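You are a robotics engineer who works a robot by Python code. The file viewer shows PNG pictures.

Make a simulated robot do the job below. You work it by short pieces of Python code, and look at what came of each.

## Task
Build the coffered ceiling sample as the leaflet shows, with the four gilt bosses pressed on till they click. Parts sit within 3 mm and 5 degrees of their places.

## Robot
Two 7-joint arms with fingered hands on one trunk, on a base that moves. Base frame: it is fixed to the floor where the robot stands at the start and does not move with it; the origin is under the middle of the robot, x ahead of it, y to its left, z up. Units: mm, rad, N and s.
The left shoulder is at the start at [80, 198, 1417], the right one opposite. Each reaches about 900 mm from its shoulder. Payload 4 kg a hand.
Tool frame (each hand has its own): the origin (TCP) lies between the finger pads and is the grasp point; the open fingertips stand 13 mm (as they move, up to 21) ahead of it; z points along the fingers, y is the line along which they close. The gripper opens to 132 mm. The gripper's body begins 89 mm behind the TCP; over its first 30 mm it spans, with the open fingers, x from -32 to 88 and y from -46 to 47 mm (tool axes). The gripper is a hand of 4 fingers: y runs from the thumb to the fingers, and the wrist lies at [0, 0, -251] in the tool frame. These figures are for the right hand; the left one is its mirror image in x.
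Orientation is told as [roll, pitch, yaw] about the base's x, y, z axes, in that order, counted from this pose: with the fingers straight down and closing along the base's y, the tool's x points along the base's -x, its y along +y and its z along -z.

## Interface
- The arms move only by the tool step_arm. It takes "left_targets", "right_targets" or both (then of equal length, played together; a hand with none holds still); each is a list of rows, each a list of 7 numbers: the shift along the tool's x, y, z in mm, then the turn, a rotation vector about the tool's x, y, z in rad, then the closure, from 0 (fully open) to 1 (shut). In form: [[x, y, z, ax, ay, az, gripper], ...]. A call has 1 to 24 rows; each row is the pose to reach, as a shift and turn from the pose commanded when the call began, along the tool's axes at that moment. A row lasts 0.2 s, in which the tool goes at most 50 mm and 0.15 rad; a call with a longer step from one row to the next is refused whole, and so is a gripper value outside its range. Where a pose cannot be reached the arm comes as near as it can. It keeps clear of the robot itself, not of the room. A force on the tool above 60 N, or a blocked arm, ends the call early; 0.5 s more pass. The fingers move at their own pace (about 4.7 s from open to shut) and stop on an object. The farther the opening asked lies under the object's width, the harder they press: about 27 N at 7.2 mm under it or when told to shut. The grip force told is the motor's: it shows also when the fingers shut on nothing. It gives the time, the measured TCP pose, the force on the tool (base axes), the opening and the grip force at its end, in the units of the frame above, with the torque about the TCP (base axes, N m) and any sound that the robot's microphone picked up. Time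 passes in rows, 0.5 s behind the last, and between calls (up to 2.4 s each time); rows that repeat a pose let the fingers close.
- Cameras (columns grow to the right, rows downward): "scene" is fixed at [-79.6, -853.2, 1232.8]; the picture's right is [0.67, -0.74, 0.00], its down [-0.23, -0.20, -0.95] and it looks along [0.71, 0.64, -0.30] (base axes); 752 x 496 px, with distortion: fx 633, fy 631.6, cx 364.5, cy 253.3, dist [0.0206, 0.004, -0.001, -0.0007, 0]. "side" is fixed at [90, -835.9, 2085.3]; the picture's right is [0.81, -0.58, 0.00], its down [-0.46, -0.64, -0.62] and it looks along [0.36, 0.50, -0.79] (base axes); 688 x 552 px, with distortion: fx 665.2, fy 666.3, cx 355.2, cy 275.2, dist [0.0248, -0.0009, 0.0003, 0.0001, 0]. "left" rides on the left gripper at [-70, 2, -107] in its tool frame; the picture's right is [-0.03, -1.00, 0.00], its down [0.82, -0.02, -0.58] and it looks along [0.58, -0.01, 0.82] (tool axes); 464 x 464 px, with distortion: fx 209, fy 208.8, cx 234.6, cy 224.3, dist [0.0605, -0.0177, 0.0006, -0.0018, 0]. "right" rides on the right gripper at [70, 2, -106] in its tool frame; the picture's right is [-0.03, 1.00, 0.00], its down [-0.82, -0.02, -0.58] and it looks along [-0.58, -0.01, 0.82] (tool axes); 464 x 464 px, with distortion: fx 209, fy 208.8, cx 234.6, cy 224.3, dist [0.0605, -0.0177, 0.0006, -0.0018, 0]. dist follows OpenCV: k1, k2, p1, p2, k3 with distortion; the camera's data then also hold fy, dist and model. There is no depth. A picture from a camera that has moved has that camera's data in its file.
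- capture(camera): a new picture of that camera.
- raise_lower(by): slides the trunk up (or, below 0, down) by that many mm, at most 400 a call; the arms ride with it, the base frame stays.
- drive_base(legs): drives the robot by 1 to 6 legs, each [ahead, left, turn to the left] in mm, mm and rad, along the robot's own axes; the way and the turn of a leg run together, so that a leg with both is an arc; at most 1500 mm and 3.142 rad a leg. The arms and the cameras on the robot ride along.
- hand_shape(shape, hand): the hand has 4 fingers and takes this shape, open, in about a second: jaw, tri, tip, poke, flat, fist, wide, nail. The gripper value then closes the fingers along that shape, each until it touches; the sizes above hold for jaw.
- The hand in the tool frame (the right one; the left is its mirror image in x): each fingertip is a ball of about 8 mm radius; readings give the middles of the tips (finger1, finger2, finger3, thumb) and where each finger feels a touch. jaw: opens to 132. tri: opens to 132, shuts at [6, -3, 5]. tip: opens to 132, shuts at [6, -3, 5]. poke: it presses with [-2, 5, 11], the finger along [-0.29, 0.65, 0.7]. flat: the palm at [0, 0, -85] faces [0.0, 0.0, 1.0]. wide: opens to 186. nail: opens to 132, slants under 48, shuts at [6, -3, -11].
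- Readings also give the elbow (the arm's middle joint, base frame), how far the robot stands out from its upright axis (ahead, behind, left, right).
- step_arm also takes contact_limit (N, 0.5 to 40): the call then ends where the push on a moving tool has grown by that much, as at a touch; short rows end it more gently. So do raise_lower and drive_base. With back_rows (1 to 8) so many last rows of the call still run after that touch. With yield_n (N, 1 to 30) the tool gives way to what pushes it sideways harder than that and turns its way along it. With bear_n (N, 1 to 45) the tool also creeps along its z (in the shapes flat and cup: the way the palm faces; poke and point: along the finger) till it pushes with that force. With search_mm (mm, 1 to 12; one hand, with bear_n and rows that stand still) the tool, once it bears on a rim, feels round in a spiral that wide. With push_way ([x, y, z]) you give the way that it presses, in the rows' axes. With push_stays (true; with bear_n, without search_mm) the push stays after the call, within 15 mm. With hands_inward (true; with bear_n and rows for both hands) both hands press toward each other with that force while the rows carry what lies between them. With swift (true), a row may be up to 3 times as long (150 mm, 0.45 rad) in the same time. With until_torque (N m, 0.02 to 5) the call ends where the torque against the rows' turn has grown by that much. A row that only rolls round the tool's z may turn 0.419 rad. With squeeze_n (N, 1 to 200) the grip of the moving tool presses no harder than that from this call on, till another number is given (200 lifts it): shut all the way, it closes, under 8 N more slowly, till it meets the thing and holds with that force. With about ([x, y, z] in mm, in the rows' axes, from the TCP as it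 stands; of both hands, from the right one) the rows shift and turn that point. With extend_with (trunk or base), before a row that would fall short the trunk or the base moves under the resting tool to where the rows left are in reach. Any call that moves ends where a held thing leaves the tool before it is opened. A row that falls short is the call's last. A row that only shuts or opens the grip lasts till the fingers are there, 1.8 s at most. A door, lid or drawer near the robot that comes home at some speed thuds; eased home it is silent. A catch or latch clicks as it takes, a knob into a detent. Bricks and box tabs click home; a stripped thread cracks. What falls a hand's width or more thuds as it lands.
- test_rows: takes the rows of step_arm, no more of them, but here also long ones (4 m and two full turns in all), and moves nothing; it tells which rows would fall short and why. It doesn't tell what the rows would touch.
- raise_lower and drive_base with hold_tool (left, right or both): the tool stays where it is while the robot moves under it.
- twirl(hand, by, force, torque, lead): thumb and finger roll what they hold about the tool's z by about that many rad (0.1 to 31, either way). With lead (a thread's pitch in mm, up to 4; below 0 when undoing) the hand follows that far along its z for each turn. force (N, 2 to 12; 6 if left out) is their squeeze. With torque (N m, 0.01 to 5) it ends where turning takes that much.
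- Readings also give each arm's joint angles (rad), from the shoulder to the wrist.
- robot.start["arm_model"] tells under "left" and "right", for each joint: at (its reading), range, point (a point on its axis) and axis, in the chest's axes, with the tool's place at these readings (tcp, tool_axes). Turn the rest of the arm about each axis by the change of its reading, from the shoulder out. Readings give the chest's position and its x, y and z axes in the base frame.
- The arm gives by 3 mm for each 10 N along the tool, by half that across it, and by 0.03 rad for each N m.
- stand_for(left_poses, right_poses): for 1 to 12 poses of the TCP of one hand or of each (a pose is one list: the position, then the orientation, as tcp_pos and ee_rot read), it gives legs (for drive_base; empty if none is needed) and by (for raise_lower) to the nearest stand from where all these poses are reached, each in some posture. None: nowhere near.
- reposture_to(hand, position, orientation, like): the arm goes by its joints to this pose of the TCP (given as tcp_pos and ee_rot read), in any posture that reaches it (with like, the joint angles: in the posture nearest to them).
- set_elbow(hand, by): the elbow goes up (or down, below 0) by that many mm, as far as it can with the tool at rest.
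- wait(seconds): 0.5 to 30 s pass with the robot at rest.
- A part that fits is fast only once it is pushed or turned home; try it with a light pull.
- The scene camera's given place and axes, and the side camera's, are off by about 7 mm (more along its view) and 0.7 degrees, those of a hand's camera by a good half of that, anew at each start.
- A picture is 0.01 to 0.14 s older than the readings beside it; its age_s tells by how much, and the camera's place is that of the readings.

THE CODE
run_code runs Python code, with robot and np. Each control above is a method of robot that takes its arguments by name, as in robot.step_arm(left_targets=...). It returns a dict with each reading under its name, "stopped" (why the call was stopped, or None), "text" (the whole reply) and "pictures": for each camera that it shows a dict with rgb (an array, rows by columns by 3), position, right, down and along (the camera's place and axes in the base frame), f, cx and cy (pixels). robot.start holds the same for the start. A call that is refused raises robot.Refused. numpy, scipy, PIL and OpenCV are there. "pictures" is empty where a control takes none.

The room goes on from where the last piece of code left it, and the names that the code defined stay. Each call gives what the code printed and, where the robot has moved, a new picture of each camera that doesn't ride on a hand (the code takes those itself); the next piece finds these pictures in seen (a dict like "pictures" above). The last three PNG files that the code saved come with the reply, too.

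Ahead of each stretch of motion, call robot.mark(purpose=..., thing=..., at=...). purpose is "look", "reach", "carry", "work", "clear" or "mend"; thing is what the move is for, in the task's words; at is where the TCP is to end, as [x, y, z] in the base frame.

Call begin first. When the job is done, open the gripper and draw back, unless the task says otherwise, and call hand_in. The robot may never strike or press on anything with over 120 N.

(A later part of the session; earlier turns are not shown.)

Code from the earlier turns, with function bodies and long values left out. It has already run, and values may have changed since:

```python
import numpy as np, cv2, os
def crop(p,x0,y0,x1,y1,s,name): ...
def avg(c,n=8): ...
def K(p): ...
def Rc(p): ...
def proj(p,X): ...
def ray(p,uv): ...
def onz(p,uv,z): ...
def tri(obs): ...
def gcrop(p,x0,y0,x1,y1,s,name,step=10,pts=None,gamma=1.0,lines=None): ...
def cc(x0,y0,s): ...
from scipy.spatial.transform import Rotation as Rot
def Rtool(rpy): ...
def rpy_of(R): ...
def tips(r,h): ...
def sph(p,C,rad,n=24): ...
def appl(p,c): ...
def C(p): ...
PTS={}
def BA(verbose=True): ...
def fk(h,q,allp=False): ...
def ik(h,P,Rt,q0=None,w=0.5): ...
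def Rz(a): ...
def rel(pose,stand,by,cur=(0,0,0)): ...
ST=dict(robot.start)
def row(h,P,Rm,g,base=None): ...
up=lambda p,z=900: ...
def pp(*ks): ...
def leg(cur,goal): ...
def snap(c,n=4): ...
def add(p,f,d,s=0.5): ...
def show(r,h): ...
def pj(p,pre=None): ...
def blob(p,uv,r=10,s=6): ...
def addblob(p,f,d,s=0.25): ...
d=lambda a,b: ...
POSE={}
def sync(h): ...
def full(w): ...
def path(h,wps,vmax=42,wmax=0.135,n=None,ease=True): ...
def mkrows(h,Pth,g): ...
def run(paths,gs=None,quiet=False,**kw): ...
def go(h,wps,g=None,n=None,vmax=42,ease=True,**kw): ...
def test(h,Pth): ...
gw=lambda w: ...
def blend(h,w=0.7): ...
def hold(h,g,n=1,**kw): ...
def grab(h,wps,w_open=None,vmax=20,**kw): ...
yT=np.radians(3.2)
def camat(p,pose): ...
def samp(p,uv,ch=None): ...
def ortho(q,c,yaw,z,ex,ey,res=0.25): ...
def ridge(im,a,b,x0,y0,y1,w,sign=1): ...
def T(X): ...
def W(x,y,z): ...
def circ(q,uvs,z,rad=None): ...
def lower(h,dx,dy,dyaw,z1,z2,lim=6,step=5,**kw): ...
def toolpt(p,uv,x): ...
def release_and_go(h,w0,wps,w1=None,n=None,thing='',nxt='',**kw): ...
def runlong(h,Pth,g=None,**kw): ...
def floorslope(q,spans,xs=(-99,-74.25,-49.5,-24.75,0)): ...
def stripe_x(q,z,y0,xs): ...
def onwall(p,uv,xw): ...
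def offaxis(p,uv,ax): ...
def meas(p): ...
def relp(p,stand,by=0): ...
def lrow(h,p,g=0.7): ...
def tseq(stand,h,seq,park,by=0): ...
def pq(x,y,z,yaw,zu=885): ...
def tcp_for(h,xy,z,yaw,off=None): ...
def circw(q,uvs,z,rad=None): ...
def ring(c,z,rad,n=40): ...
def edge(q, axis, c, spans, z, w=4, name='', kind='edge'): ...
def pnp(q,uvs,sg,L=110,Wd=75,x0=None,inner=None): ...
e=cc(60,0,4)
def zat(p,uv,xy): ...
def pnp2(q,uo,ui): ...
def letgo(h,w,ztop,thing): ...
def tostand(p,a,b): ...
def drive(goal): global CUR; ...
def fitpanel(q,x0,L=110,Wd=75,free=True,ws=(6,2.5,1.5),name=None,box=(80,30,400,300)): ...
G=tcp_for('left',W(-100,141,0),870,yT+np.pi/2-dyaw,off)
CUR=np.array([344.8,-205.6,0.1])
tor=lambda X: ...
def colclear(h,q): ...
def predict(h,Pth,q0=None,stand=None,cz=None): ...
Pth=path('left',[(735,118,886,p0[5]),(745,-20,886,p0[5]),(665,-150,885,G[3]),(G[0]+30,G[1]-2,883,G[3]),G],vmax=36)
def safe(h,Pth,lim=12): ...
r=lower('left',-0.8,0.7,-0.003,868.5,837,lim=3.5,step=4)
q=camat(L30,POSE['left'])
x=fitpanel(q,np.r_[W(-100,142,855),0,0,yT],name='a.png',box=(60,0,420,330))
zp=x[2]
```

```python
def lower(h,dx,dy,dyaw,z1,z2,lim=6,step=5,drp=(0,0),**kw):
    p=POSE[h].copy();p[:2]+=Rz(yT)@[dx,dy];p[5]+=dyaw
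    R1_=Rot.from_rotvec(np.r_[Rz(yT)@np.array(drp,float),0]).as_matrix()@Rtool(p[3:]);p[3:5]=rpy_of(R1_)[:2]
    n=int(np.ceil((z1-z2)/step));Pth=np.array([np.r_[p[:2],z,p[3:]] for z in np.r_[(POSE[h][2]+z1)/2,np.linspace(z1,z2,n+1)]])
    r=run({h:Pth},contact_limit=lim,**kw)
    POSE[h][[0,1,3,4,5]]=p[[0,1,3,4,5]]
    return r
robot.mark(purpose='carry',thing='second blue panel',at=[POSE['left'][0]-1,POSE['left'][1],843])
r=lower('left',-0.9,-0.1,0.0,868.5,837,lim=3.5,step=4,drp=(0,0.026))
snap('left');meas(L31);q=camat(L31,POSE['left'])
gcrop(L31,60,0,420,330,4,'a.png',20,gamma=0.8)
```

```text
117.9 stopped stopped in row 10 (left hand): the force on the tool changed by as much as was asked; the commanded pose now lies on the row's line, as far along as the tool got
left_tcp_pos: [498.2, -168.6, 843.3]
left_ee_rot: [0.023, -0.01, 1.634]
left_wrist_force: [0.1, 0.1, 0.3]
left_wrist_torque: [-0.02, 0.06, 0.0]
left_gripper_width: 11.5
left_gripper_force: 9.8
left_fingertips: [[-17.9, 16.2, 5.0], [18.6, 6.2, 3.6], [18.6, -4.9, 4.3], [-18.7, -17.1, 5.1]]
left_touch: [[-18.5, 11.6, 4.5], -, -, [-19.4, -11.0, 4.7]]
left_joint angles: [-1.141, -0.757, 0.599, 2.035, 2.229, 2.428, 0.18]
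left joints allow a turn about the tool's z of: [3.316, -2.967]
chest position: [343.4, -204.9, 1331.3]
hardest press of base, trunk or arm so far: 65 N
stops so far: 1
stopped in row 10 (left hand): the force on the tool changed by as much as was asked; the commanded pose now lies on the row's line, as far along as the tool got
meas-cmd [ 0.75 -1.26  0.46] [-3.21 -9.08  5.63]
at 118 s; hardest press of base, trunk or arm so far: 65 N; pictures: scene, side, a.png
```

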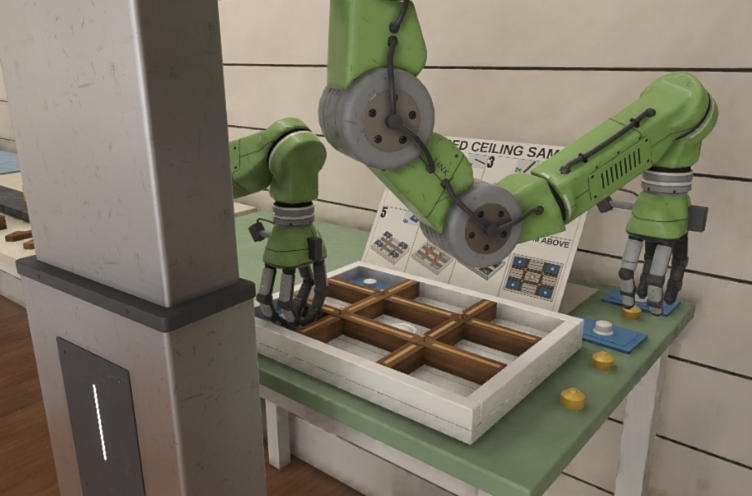

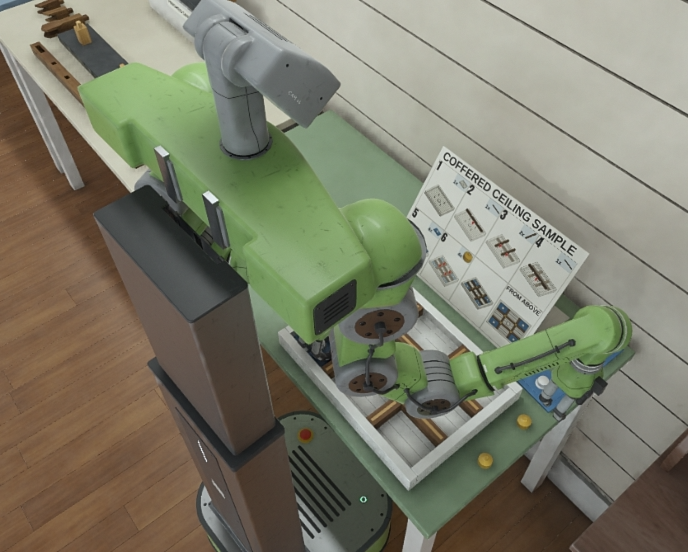

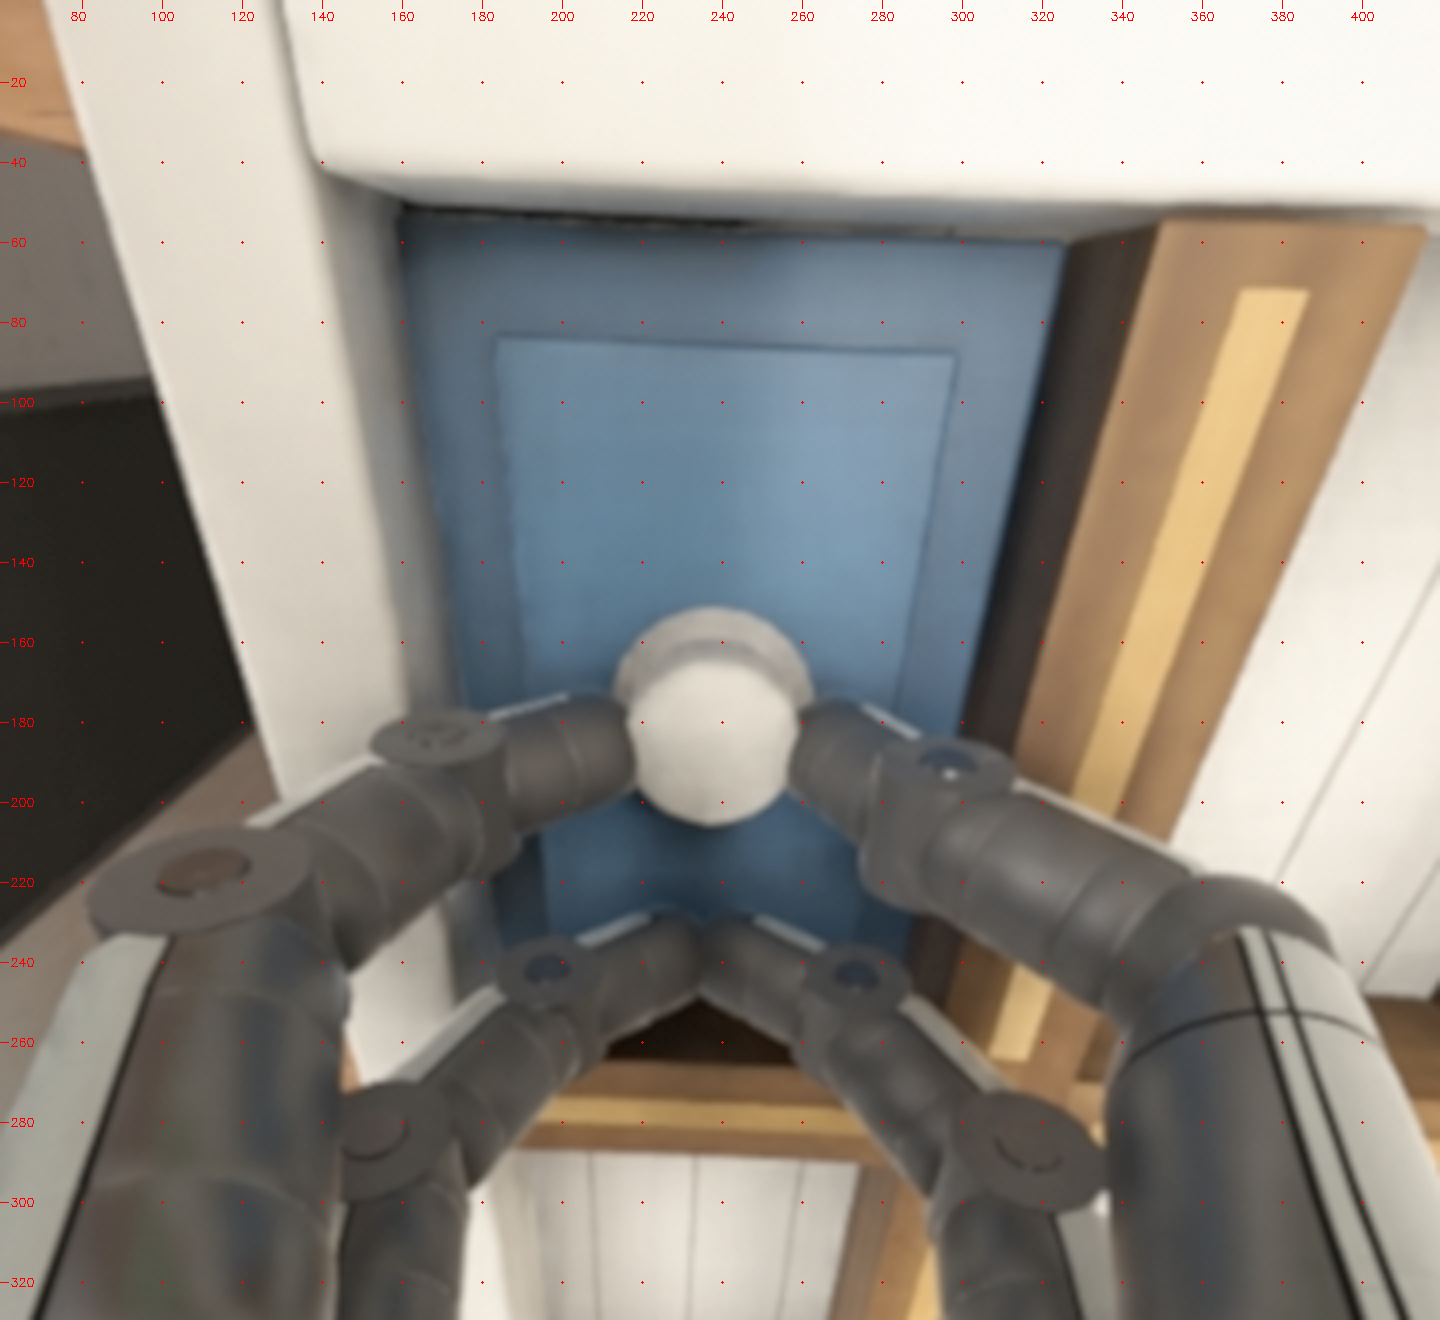

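```python
POSE['left'][3:5]+=[-0.003,-0.005]
r=letgo('left',28,888,'second blue panel')
snap('left');meas(L32);snap('right');m=meas(R5);snap('side');snap('scene')
q=camat(L32,POSE['left']);x=fitpanel(q,np.r_[W(-101,142,826),0,0,yT],L=86,Wd=51,ws=(2.5,1.5)) if False else None
gcrop(L32,60,0,420,330,3,'a.png',20,gamma=0.8)
q=camat(R5,POSE['right']);gcrop(R5,0,0,464,400,3,'b.png',20,pts=proj(q,[PTS[k] for k in('knob1','boss2','P1c1','P1c2')]))
K2=np.array([1012.,-490]);y6=np.radians(-88)
for p in [(960,-545,870,y6),tcp_for('right',K2,822,y6)]:
    Pth=path('right',[p]);c,Q=predict('right',Pth);P_,R_,pts=fk('right',Q[-1],True);print(c,Q[-1]);print(np.c_[pts[:,:2]@Rz(CUR[2]).T+CUR[:2],pts[:,2]+1331]);test('right',Pth)
gcrop(D7,280,50,440,200,7,'c.png',20,pts=proj(C(D7),[np.array(L11['st']['left_tcp_pos'])+[0,0,z] for z in(0,100,181,251)]))
```

```text
121.4 stopped None
left_tcp_pos: [497.3, -166.9, 888.8]
left_ee_rot: [-0.001, 0.0, 1.631]
left_wrist_force: [0.3, -0.3, 0.3]
left_wrist_torque: [-0.04, -0.04, 0.03]
left_gripper_width: 36.9
left_gripper_force: 0.0
left_fingertips: [[-17.8, 26.6, 4.6], [17.8, 25.8, 5.9], [18.3, -26.9, 4.6], [-19.0, -25.2, 5.1]]
left_joint angles: [-1.157, -0.859, 0.782, 2.056, 2.073, 2.606, 0.049]
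left joints allow a turn about the tool's z of: [3.142, -3.142]
chest position: [343.4, -204.9, 1331.3]
hardest press of base, trunk or arm so far: 65 N
stops so far: 1
meas-cmd [0.51 0.51 0.22] [0.05 1.03 3.8 ]
meas-cmd [ 1.1  -0.82 -1.99] [-0.19 -0.12 -0.01]
[114. 138. 159. 180. 200. 210.] [0.38 0.61 0.1  1.07 2.34 2.24 2.02]
[[ 442.26 -393.61 1431.4 ]
 [ 442.36 -393.7  1331.3 ]
 [ 534.87 -420.71 1193.81]
 [ 666.61 -459.24 1090.52]
 [ 765.6  -488.11 1076.33]
 [ 960.1  -544.93 1121.  ]
 [ 960.   -544.92 1051.  ]]
6 every row is in reach
[115. 140. 162. 183. 205. 231. 247.] [ 0.3   0.93 -0.11  0.64  2.6   1.75  2.37]
[[ 442.26 -393.61 1431.4 ]
 [ 442.36 -393.7  1331.3 ]
 [ 574.87 -420.22 1231.66]
 [ 719.48 -449.23 1143.59]
 [ 810.59 -467.42 1096.64]
 [1012.71 -507.88 1073.  ]
 [1012.63 -507.9  1003.  ]]
7 every row is in reach
at 121 s; hardest press of base, trunk or arm so far: 65 N; pictures: scene, side, a.png, b.png, c.png
```

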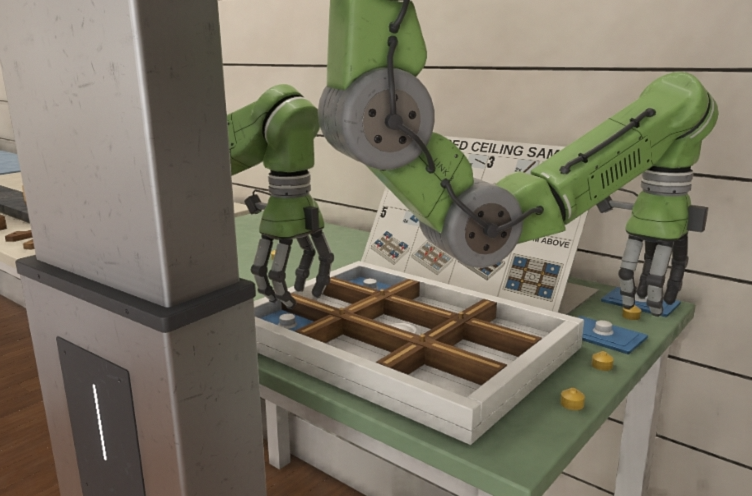

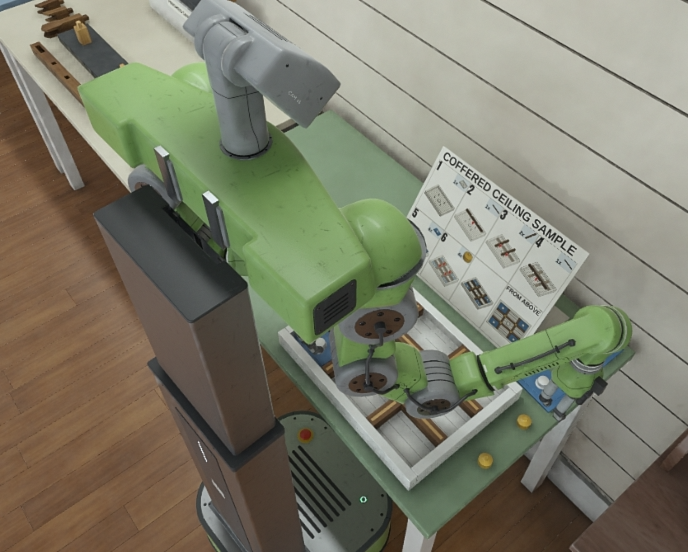

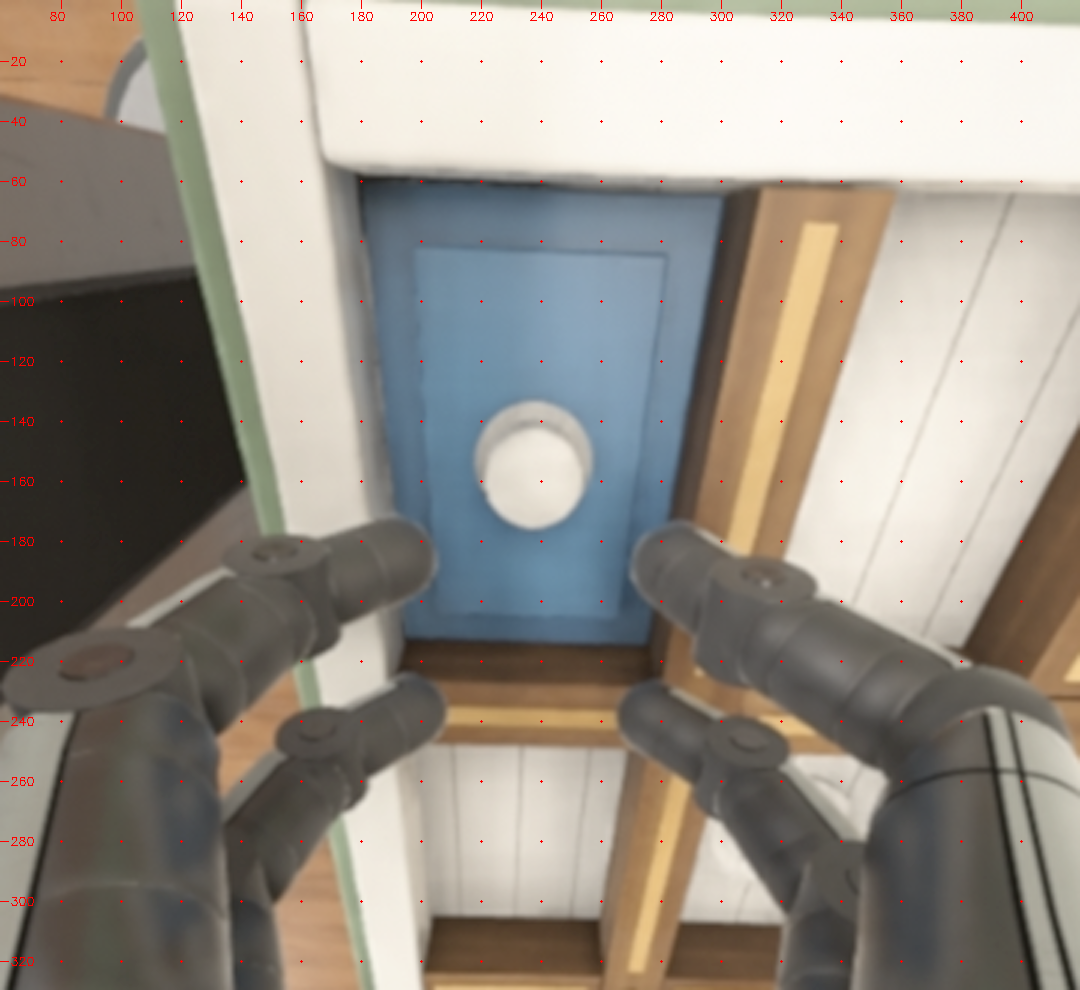

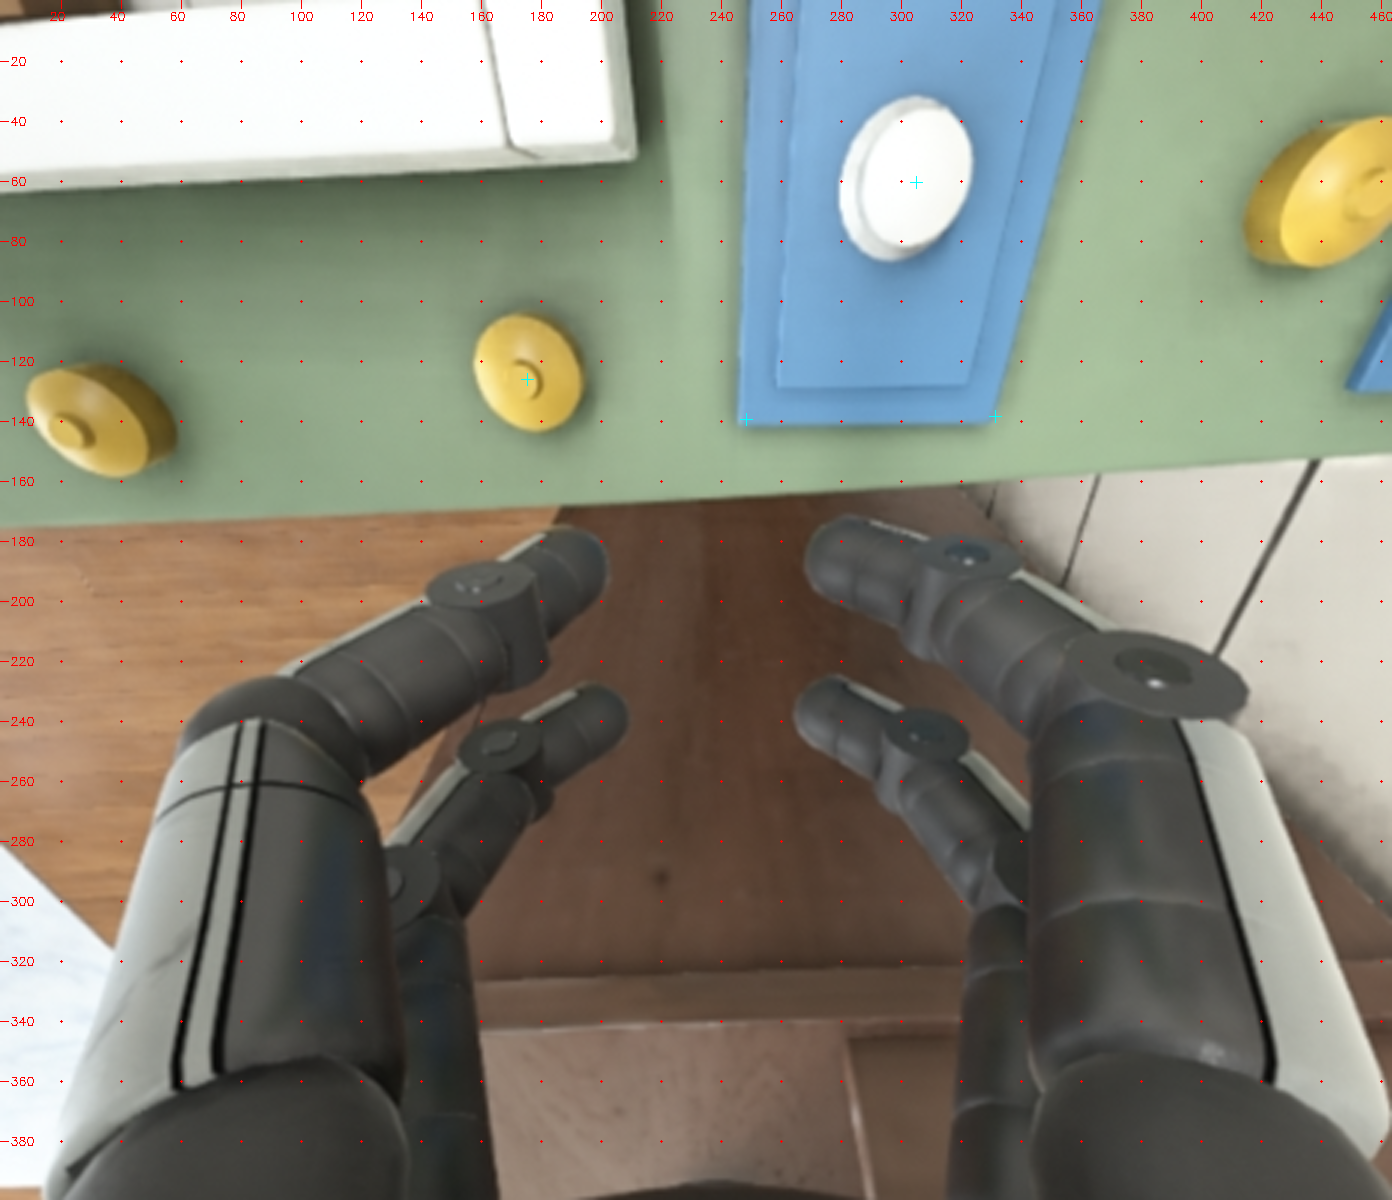

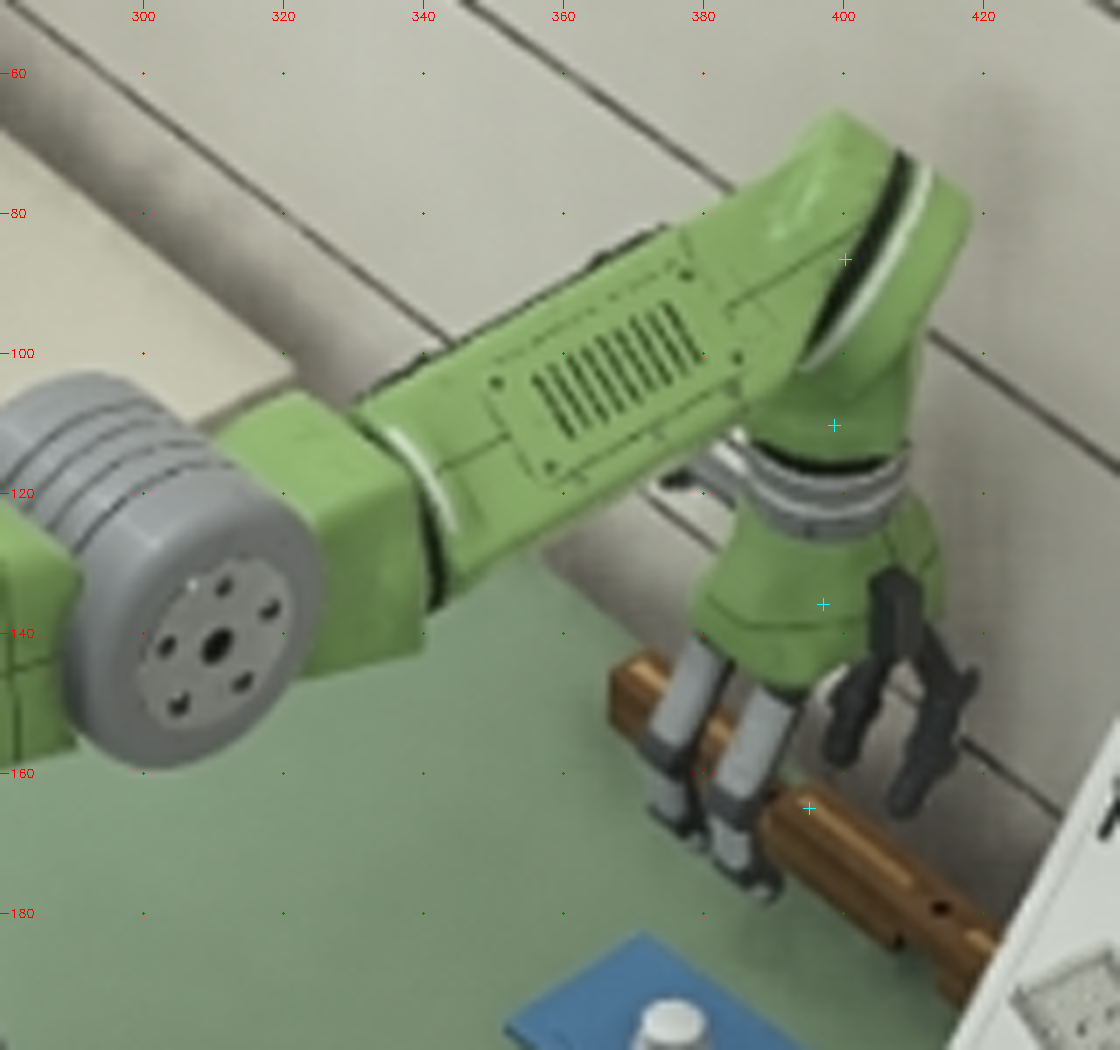

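```python
POSE['right'][:3]+=[0.8,-0.6,-1.4]
K2=np.array([1013.,-490.5]);y6=np.radians(-88)
Hh=tcp_for('right',K2,842,y6)
Pth=path('right',[(965,-542,862,y6),Hh],vmax=36)
if safe('right',Pth):
    robot.mark(purpose='reach',thing='third blue panel',at=list(Hh[:3]))
    r=run({'right':Pth})
    snap('right');m=meas(R6);q=camat(R6,POSE['right'])
    x=fitpanel(q,[K2[0],K2[1],806,0,0,y6+np.pi/2]);x=fitpanel(q,[K2[0],K2[1],806,0,0,y6+np.pi/2],free=False)
    gcrop(R6,80,30,400,300,4,'a.png',20,lines=[proj(q,ring(x,822,12))]+[sph(q,POSE['right'][:3]+Rtool(POSE['right'][3:])@t,7.5) for t in ST['right_fingertips']])
```

```text
8 every row is in reach
column clearance 116.0 243.0
123.6 stopped None
right_tcp_pos: [1012.8, -507.4, 842.7]
right_ee_rot: [0.001, 0.001, -1.54]
right_wrist_force: [-0.4, -0.8, 0.3]
right_wrist_torque: [-0.03, -0.04, 0.03]
right_gripper_width: 36.1
right_gripper_force: 0.1
right_fingertips: [[17.9, 25.8, 5.3], [-18.6, 25.6, 4.7], [-18.0, -26.5, 4.7], [18.4, -25.8, 5.5]]
right_joint angles: [0.297, 0.855, -0.012, 0.719, 2.532, 1.895, 2.306]
right joints allow a turn about the tool's z of: [0.698, -5.411]
chest position: [344.8, -206.6, 1329.2]
hardest press of base, trunk or arm so far: 65 N
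stops so far: 1
meas-cmd [-0.06  1.16  0.92] [-0.09  0.3  -3.94]
panel [1011.23 -491.73  807.52] [ 0.33 -0.02  2.42] n [18, 25, 28, 9] rms 0.08
panel [1010.85 -491.77  806.  ] [-0.   -0.    2.41] n [18, 25, 28, 8] rms 0.11
at 124 s; hardest press of base, trunk or arm so far: 65 N; pictures: scene, side, a.png
```

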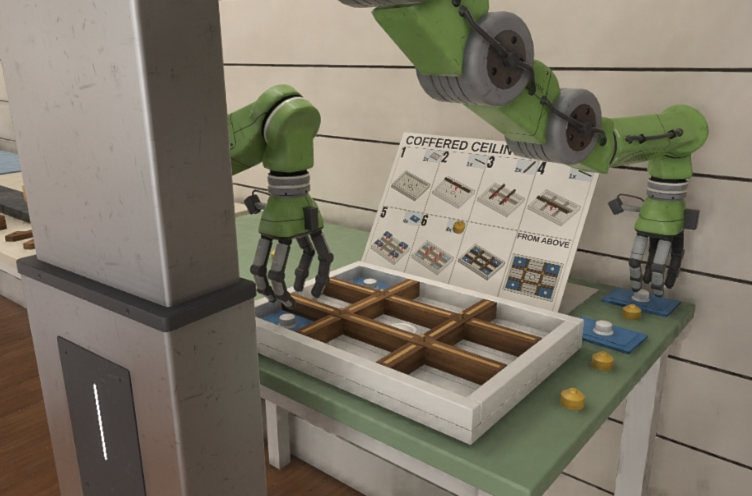

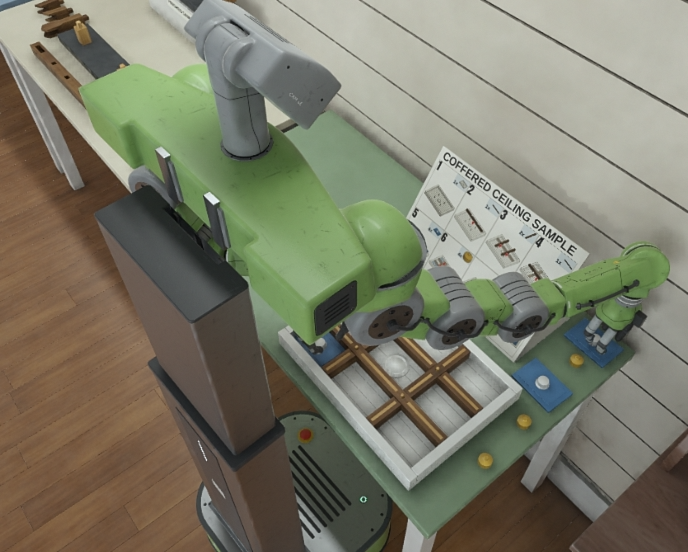

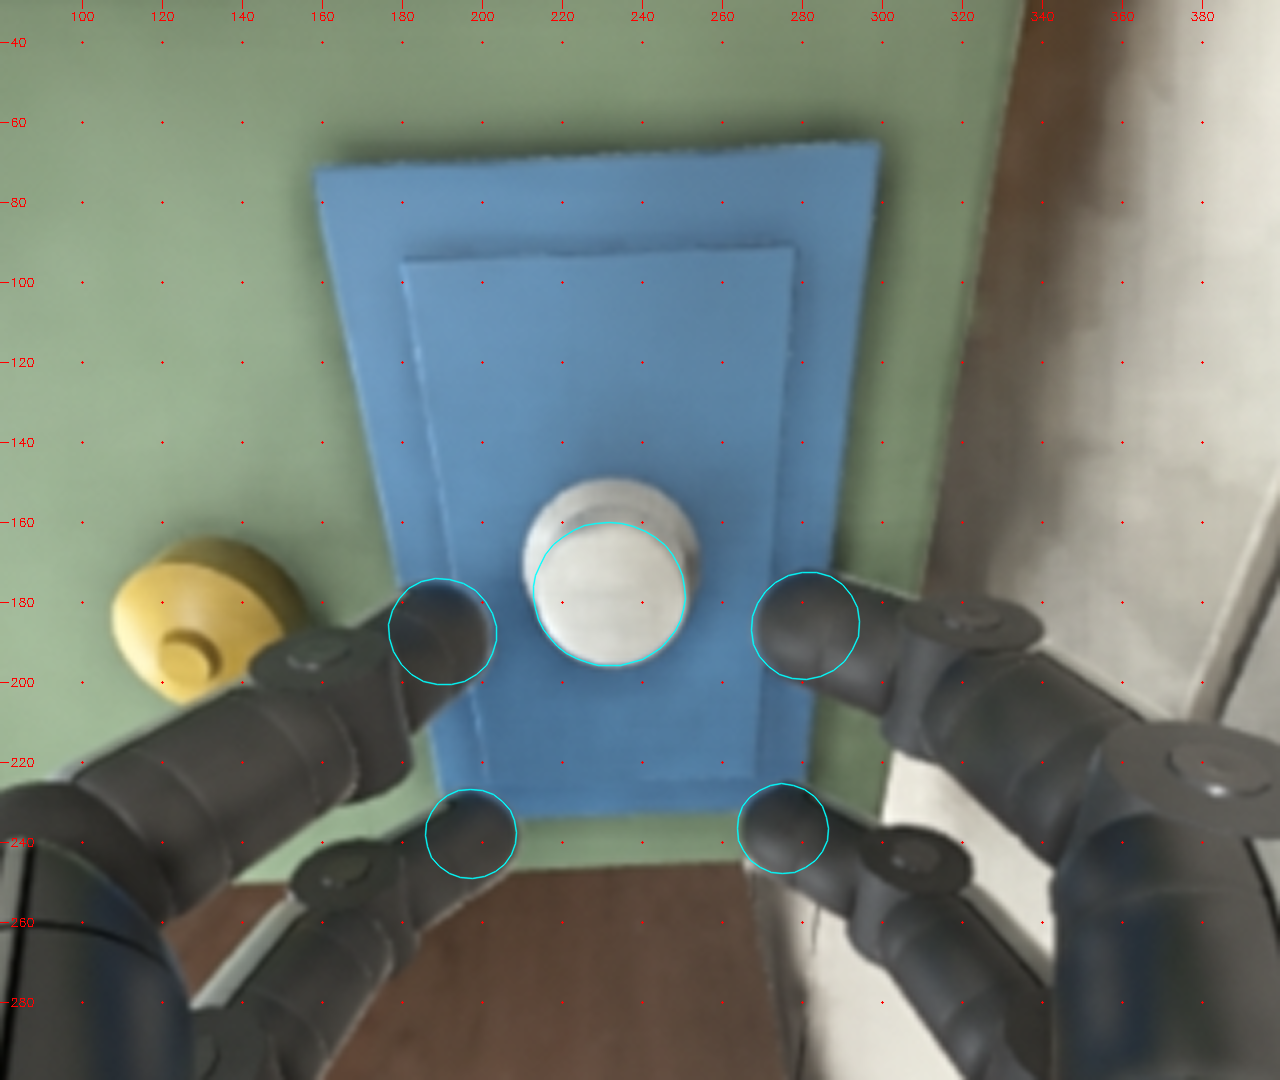

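```python
K2=x[:2]+[0.2,0];y6=x[5]-np.pi/2
Hh=tcp_for('right',K2,821.8,y6)
robot.mark(purpose='reach',thing='third blue panel',at=list(Hh[:3]))
r=grab('right',[Hh],squeeze_n=16)
snap('right');m=meas(R7);q=camat(R7,POSE['right']);x=fitpanel(q,x,name='a.png')
```

```text
126.8 stopped None
right_tcp_pos: [1012.3, -509.9, 822.2]
right_ee_rot: [0.001, 0.001, -1.532]
right_wrist_force: [0.8, 0.1, 0.3]
right_mean force: [0.38, -0.01, 1.55]
right_wrist_torque: [0.02, 0.02, -0.02]
right_gripper_width: 13.5
right_gripper_force: 16.0
right_fingertips: [[17.7, 16.7, 4.9], [-18.3, 4.9, 4.5], [-17.9, -3.3, 4.6], [17.2, -17.9, 4.9]]
right_touch: [[17.5, 11.6, 4.6], -, -, [18.5, -12.2, 5.0]]
right_joint angles: [0.3, 0.89, -0.061, 0.656, 2.583, 1.792, 2.342]
right joints allow a turn about the tool's z of: [0.524, -5.411]
chest position: [345.1, -206.4, 1329.2]
hardest press of base, trunk or arm so far: 65 N
stops so far: 1
meas-cmd [ 0.25 -0.17  0.16] [ 0.8   0.31 -2.86]
panel [1010.44 -491.14  808.  ] [-0.06 -1.27  2.33] n [16, 22, 28, 0] rms 0.02
at 127 s; hardest press of base, trunk or arm so far: 65 N; pictures: scene, side, a.png
```

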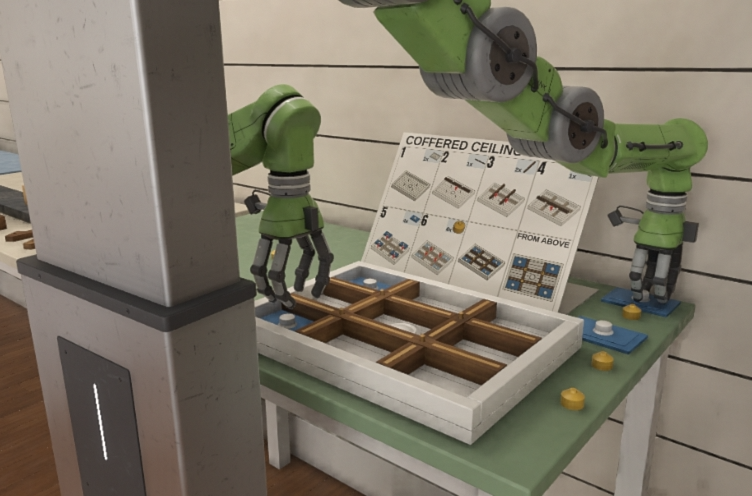

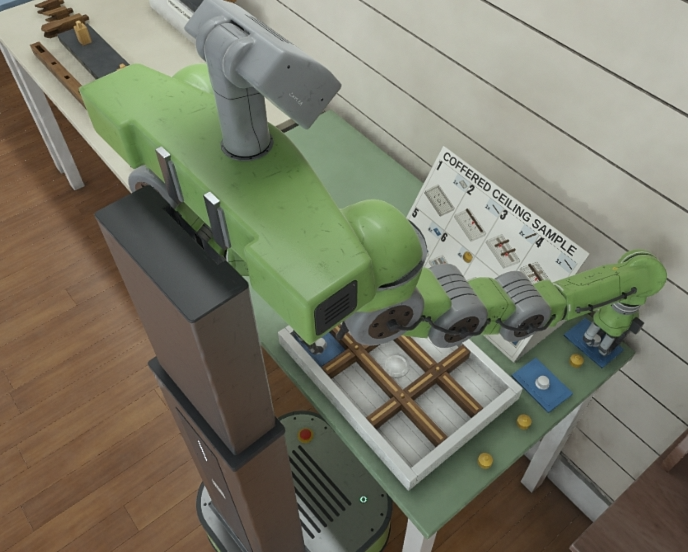

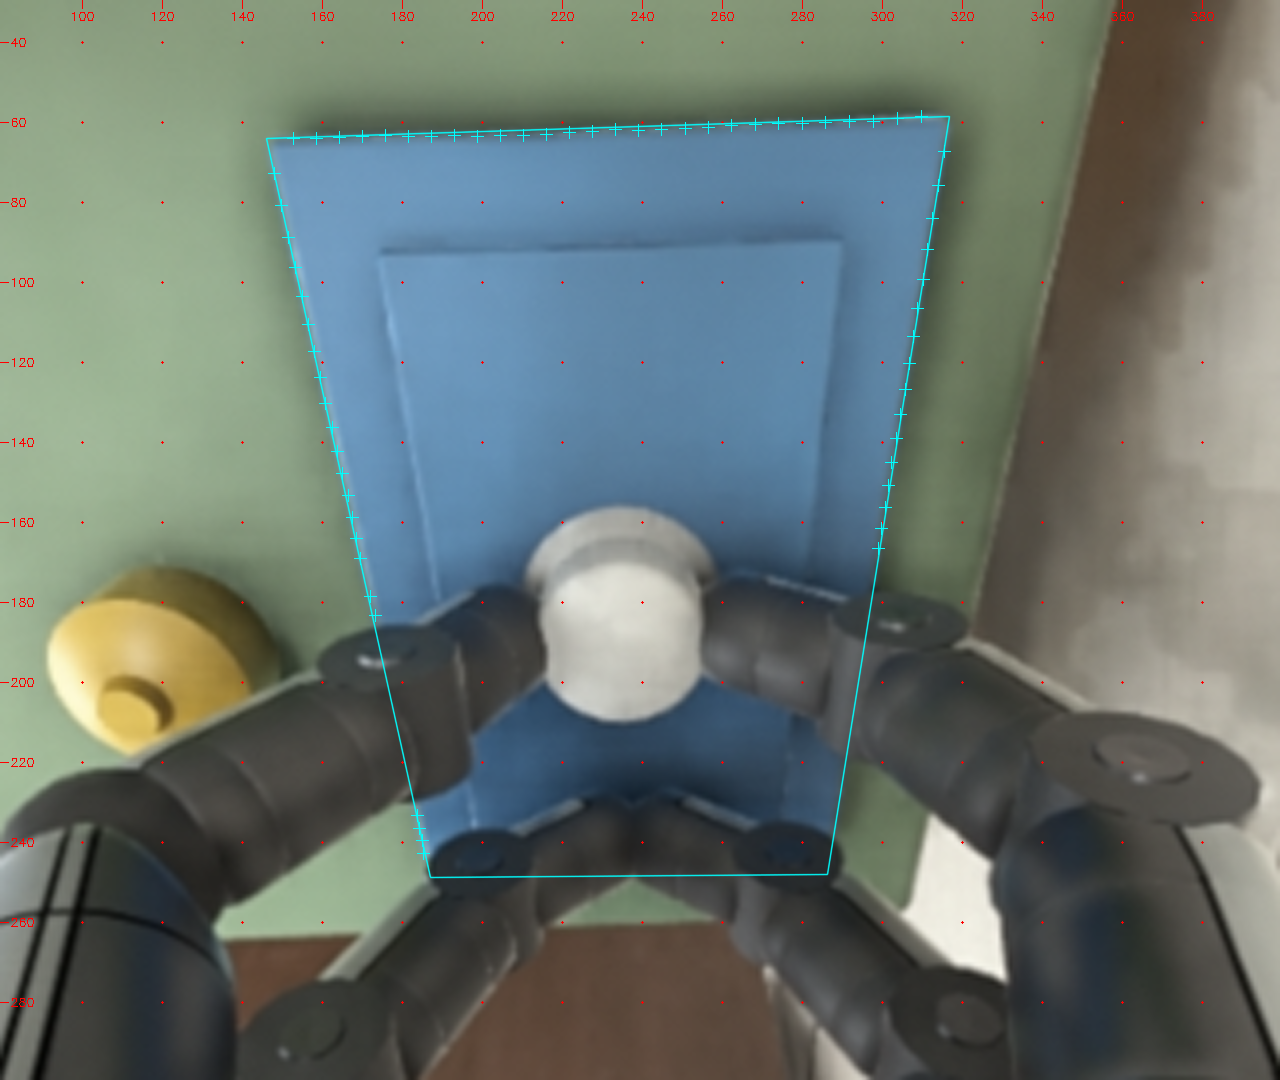

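```python
off=Rtool(POSE['right'][3:]).T@(x[:3]-POSE['right'][:3]);dyaw=x[5]-np.pi/2-POSE['right'][5];print(off,dyaw)
G=tcp_for('right',W(100.3,-143.3,0),870.5,yT-np.pi/2-dyaw,off);p0=POSE['right'].copy()
Pth=path('right',[(p0[0]-3,p0[1]-10,852,p0[5]),(915,-536,878,p0[5]),(790,-505,882,G[3]),(G[0]+6,G[1]-8,880,G[3]),G],vmax=38)
if safe('right',Pth):
    robot.mark(purpose='carry',thing='third blue panel',at=list(G[:3]))
    r=run({'right':Pth})
    snap('right');snap('scene');meas(R8);q=camat(R8,POSE['right'])
    x=fitpanel(q,np.r_[W(100.3,-143.3,856),0,0,yT],name='a.png',box=(60,0,420,330));print(T(x[:3]),1000*(x[5]-yT))
    for z in(848,850):
        edge(q,'x',50,[-140,-125,-110,-100],z,8,'A stripe','ridge');edge(q,'x',159,[-205,-150,-125,-100,-75],z,name='rim out')
        edge(q,'y',-75,[20,75,100,125],z,8,'C stripe','ridge');edge(q,'y',-219,[80,100,120],z,5,name='rim out')
```

```text
[18.66 -0.58 13.8 ] -0.001232160906804891
11 every row is in reach
column clearance 29.0 29.0
130.1 stopped None
right_tcp_pos: [713.0, -439.0, 870.5]
right_ee_rot: [-0.001, -0.003, -1.514]
right_wrist_force: [0.0, 0.1, -0.9]
right_wrist_torque: [0.0, -0.03, -0.01]
right_gripper_width: 13.5
right_gripper_force: 16.0
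right_fingertips: [[17.7, 16.7, 4.9], [-18.3, 4.9, 4.5], [-17.9, -3.3, 4.6], [17.2, -17.9, 4.9]]
right_touch: [[17.9, 12.7, 5.8], -, -, [17.9, -12.4, 4.5]]
right_joint angles: [0.267, -0.506, 0.668, 1.836, 2.028, 2.658, 1.805]
right joints allow a turn about the tool's z of: [1.396, -1.222]
chest position: [344.7, -204.5, 1334.2]
hardest press of base, trunk or arm so far: 65 N
stops so far: 1
meas-cmd [ 0.1  -0.1  -0.13] [-0.92 -3.26 -0.02]
panel [ 710.85 -420.74  856.71] [-0.03 -3.3   2.98] n [22, 20, 28, 0] rms 0.01
[  99.8  -143.13  856.71] -3.76932237734786
A stripe x [49.35 49.35 49.3  49.2 ] mean 49.30 yaw 3.5
rim out x [159.3 159.2 159.2 159.2 159.2] mean 159.22 yaw 0.7
C stripe y [-75.95 -75.7  -75.65 -75.55] mean -75.71 yaw 3.8
rim out y [-220.4 -220.6 -219. ] mean -220.00 yaw 35.0
A stripe x [50.2  50.15 50.1  50.05] mean 50.12 yaw 3.7
rim out x [158.4 158.3 158.3 158.3 158.3] mean 158.32 yaw 0.7
C stripe y [-76.2  -75.95 -75.9  -75.8 ] mean -75.96 yaw 3.8
rim out y [-218.5 -218.6 -217.1] mean -218.07 yaw 35.0
at 130 s; hardest press of base, trunk or arm so far: 65 N; pictures: scene, side, a.png
```

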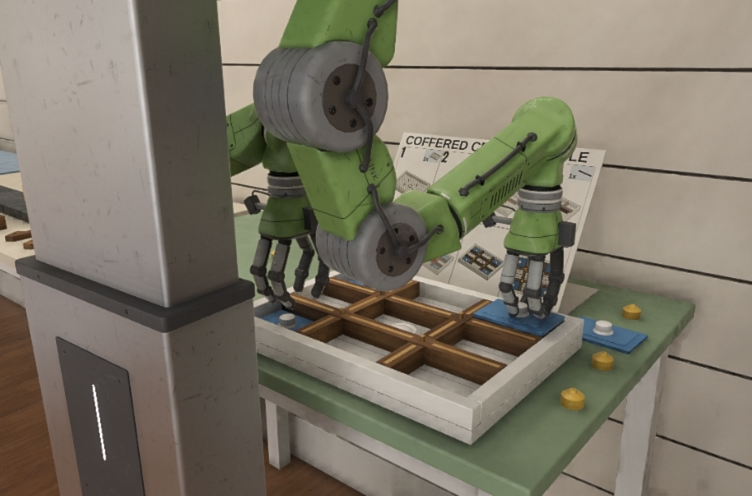

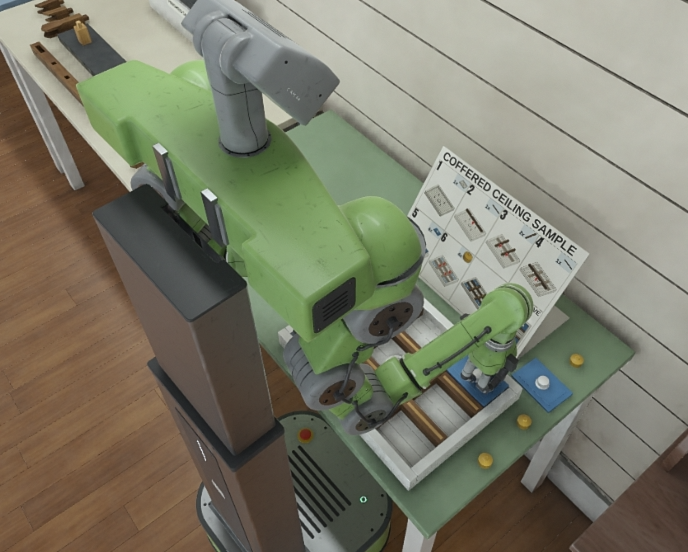

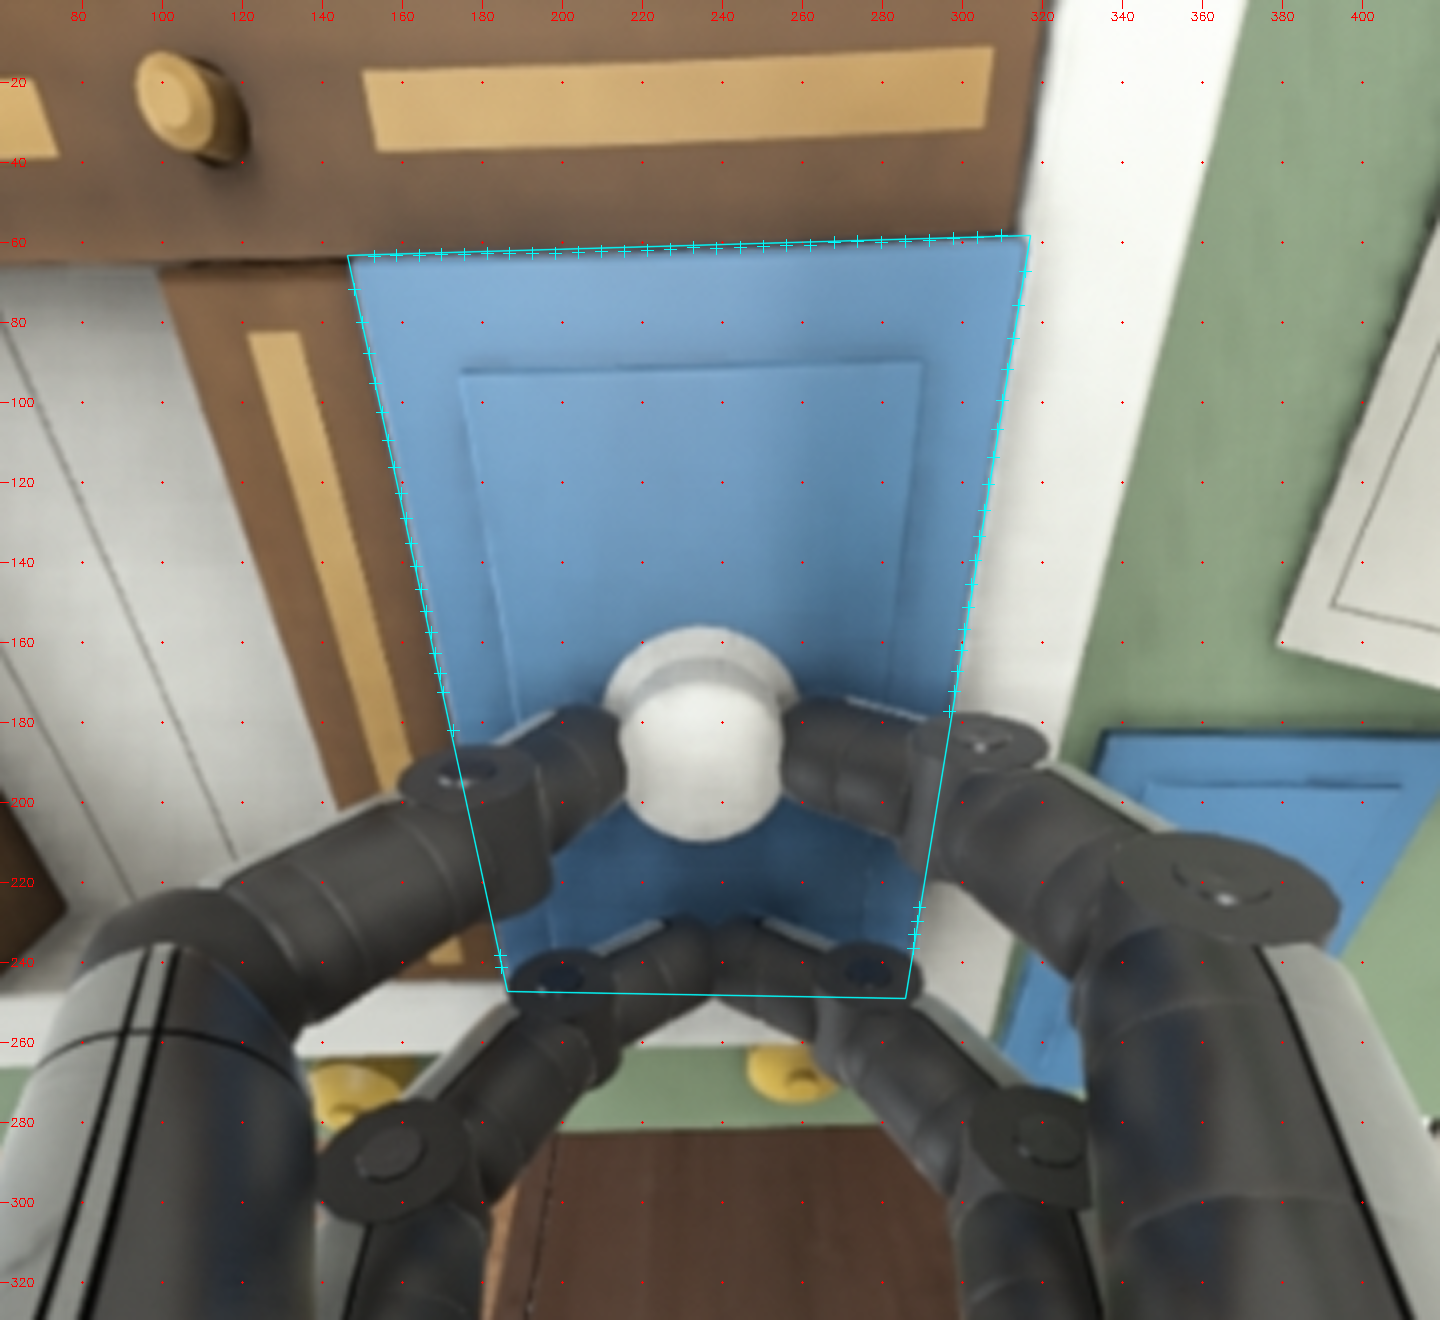

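```python
x=fitpanel(q,np.r_[W(100.3,-143.3,856.6),0,-0.004,yT],free=False);t=T(x[:3]);print(t,1000*(x[5]-yT))
dd=np.array([100.35,-144.0])-t[:2];dy_=0.0025-(x[5]-yT);print(dd,dy_)
if np.abs(dd).max()<2.5 and abs(dy_)<0.02:
    robot.mark(purpose='carry',thing='third blue panel',at=[POSE['right'][0],POSE['right'][1]-1,843])
    r=lower('right',dd[0]+18*dy_,dd[1],dy_,869,837,lim=3.5,step=4)
    snap('right');meas(R9);q=camat(R9,POSE['right'])
    gcrop(R9,60,0,420,330,4,'a.png',20,gamma=0.8)
```

```text
panel [ 711.52 -420.7   856.6 ] [-0.   -0.23  3.05] n [23, 23, 28, 0] rms 0.01
[ 100.47 -143.12  856.6 ] -2.581150866842609
[-0.12 -0.88] 0.005081150866842609
131.6 stopped stopped in row 5 (right hand): the force on the tool changed by as much as was asked; the commanded pose now lies on the row's line, as far along as the tool got
right_tcp_pos: [713.3, -441.6, 867.2]
right_ee_rot: [0.0, -0.003, -1.507]
right_wrist_force: [-0.6, -0.7, -0.8]
right_wrist_torque: [-0.01, -0.01, 0.02]
right_gripper_width: 13.5
right_gripper_force: 16.2
right_fingertips: [[17.7, 16.7, 4.9], [-18.3, 4.9, 4.5], [-17.9, -3.3, 4.6], [17.2, -17.9, 4.9]]
right_touch: [[18.1, 12.2, 5.4], -, -, [17.9, -11.5, 4.5]]
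right_joint angles: [0.271, -0.496, 0.649, 1.838, 2.042, 2.641, 1.806]
right joints allow a turn about the tool's z of: [1.396, -2.094]
chest position: [344.5, -204.4, 1334.2]
hardest press of base, trunk or arm so far: 65 N
stops so far: 1
stopped in row 5 (right hand): the force on the tool changed by as much as was asked; the commanded pose now lies on the row's line, as far along as the tool got
meas-cmd [ 0.46 -0.68 -0.42] [-0.83 -1.96  2.33]
at 132 s; hardest press of base, trunk or arm so far: 65 N; pictures: scene, side, a.png
```

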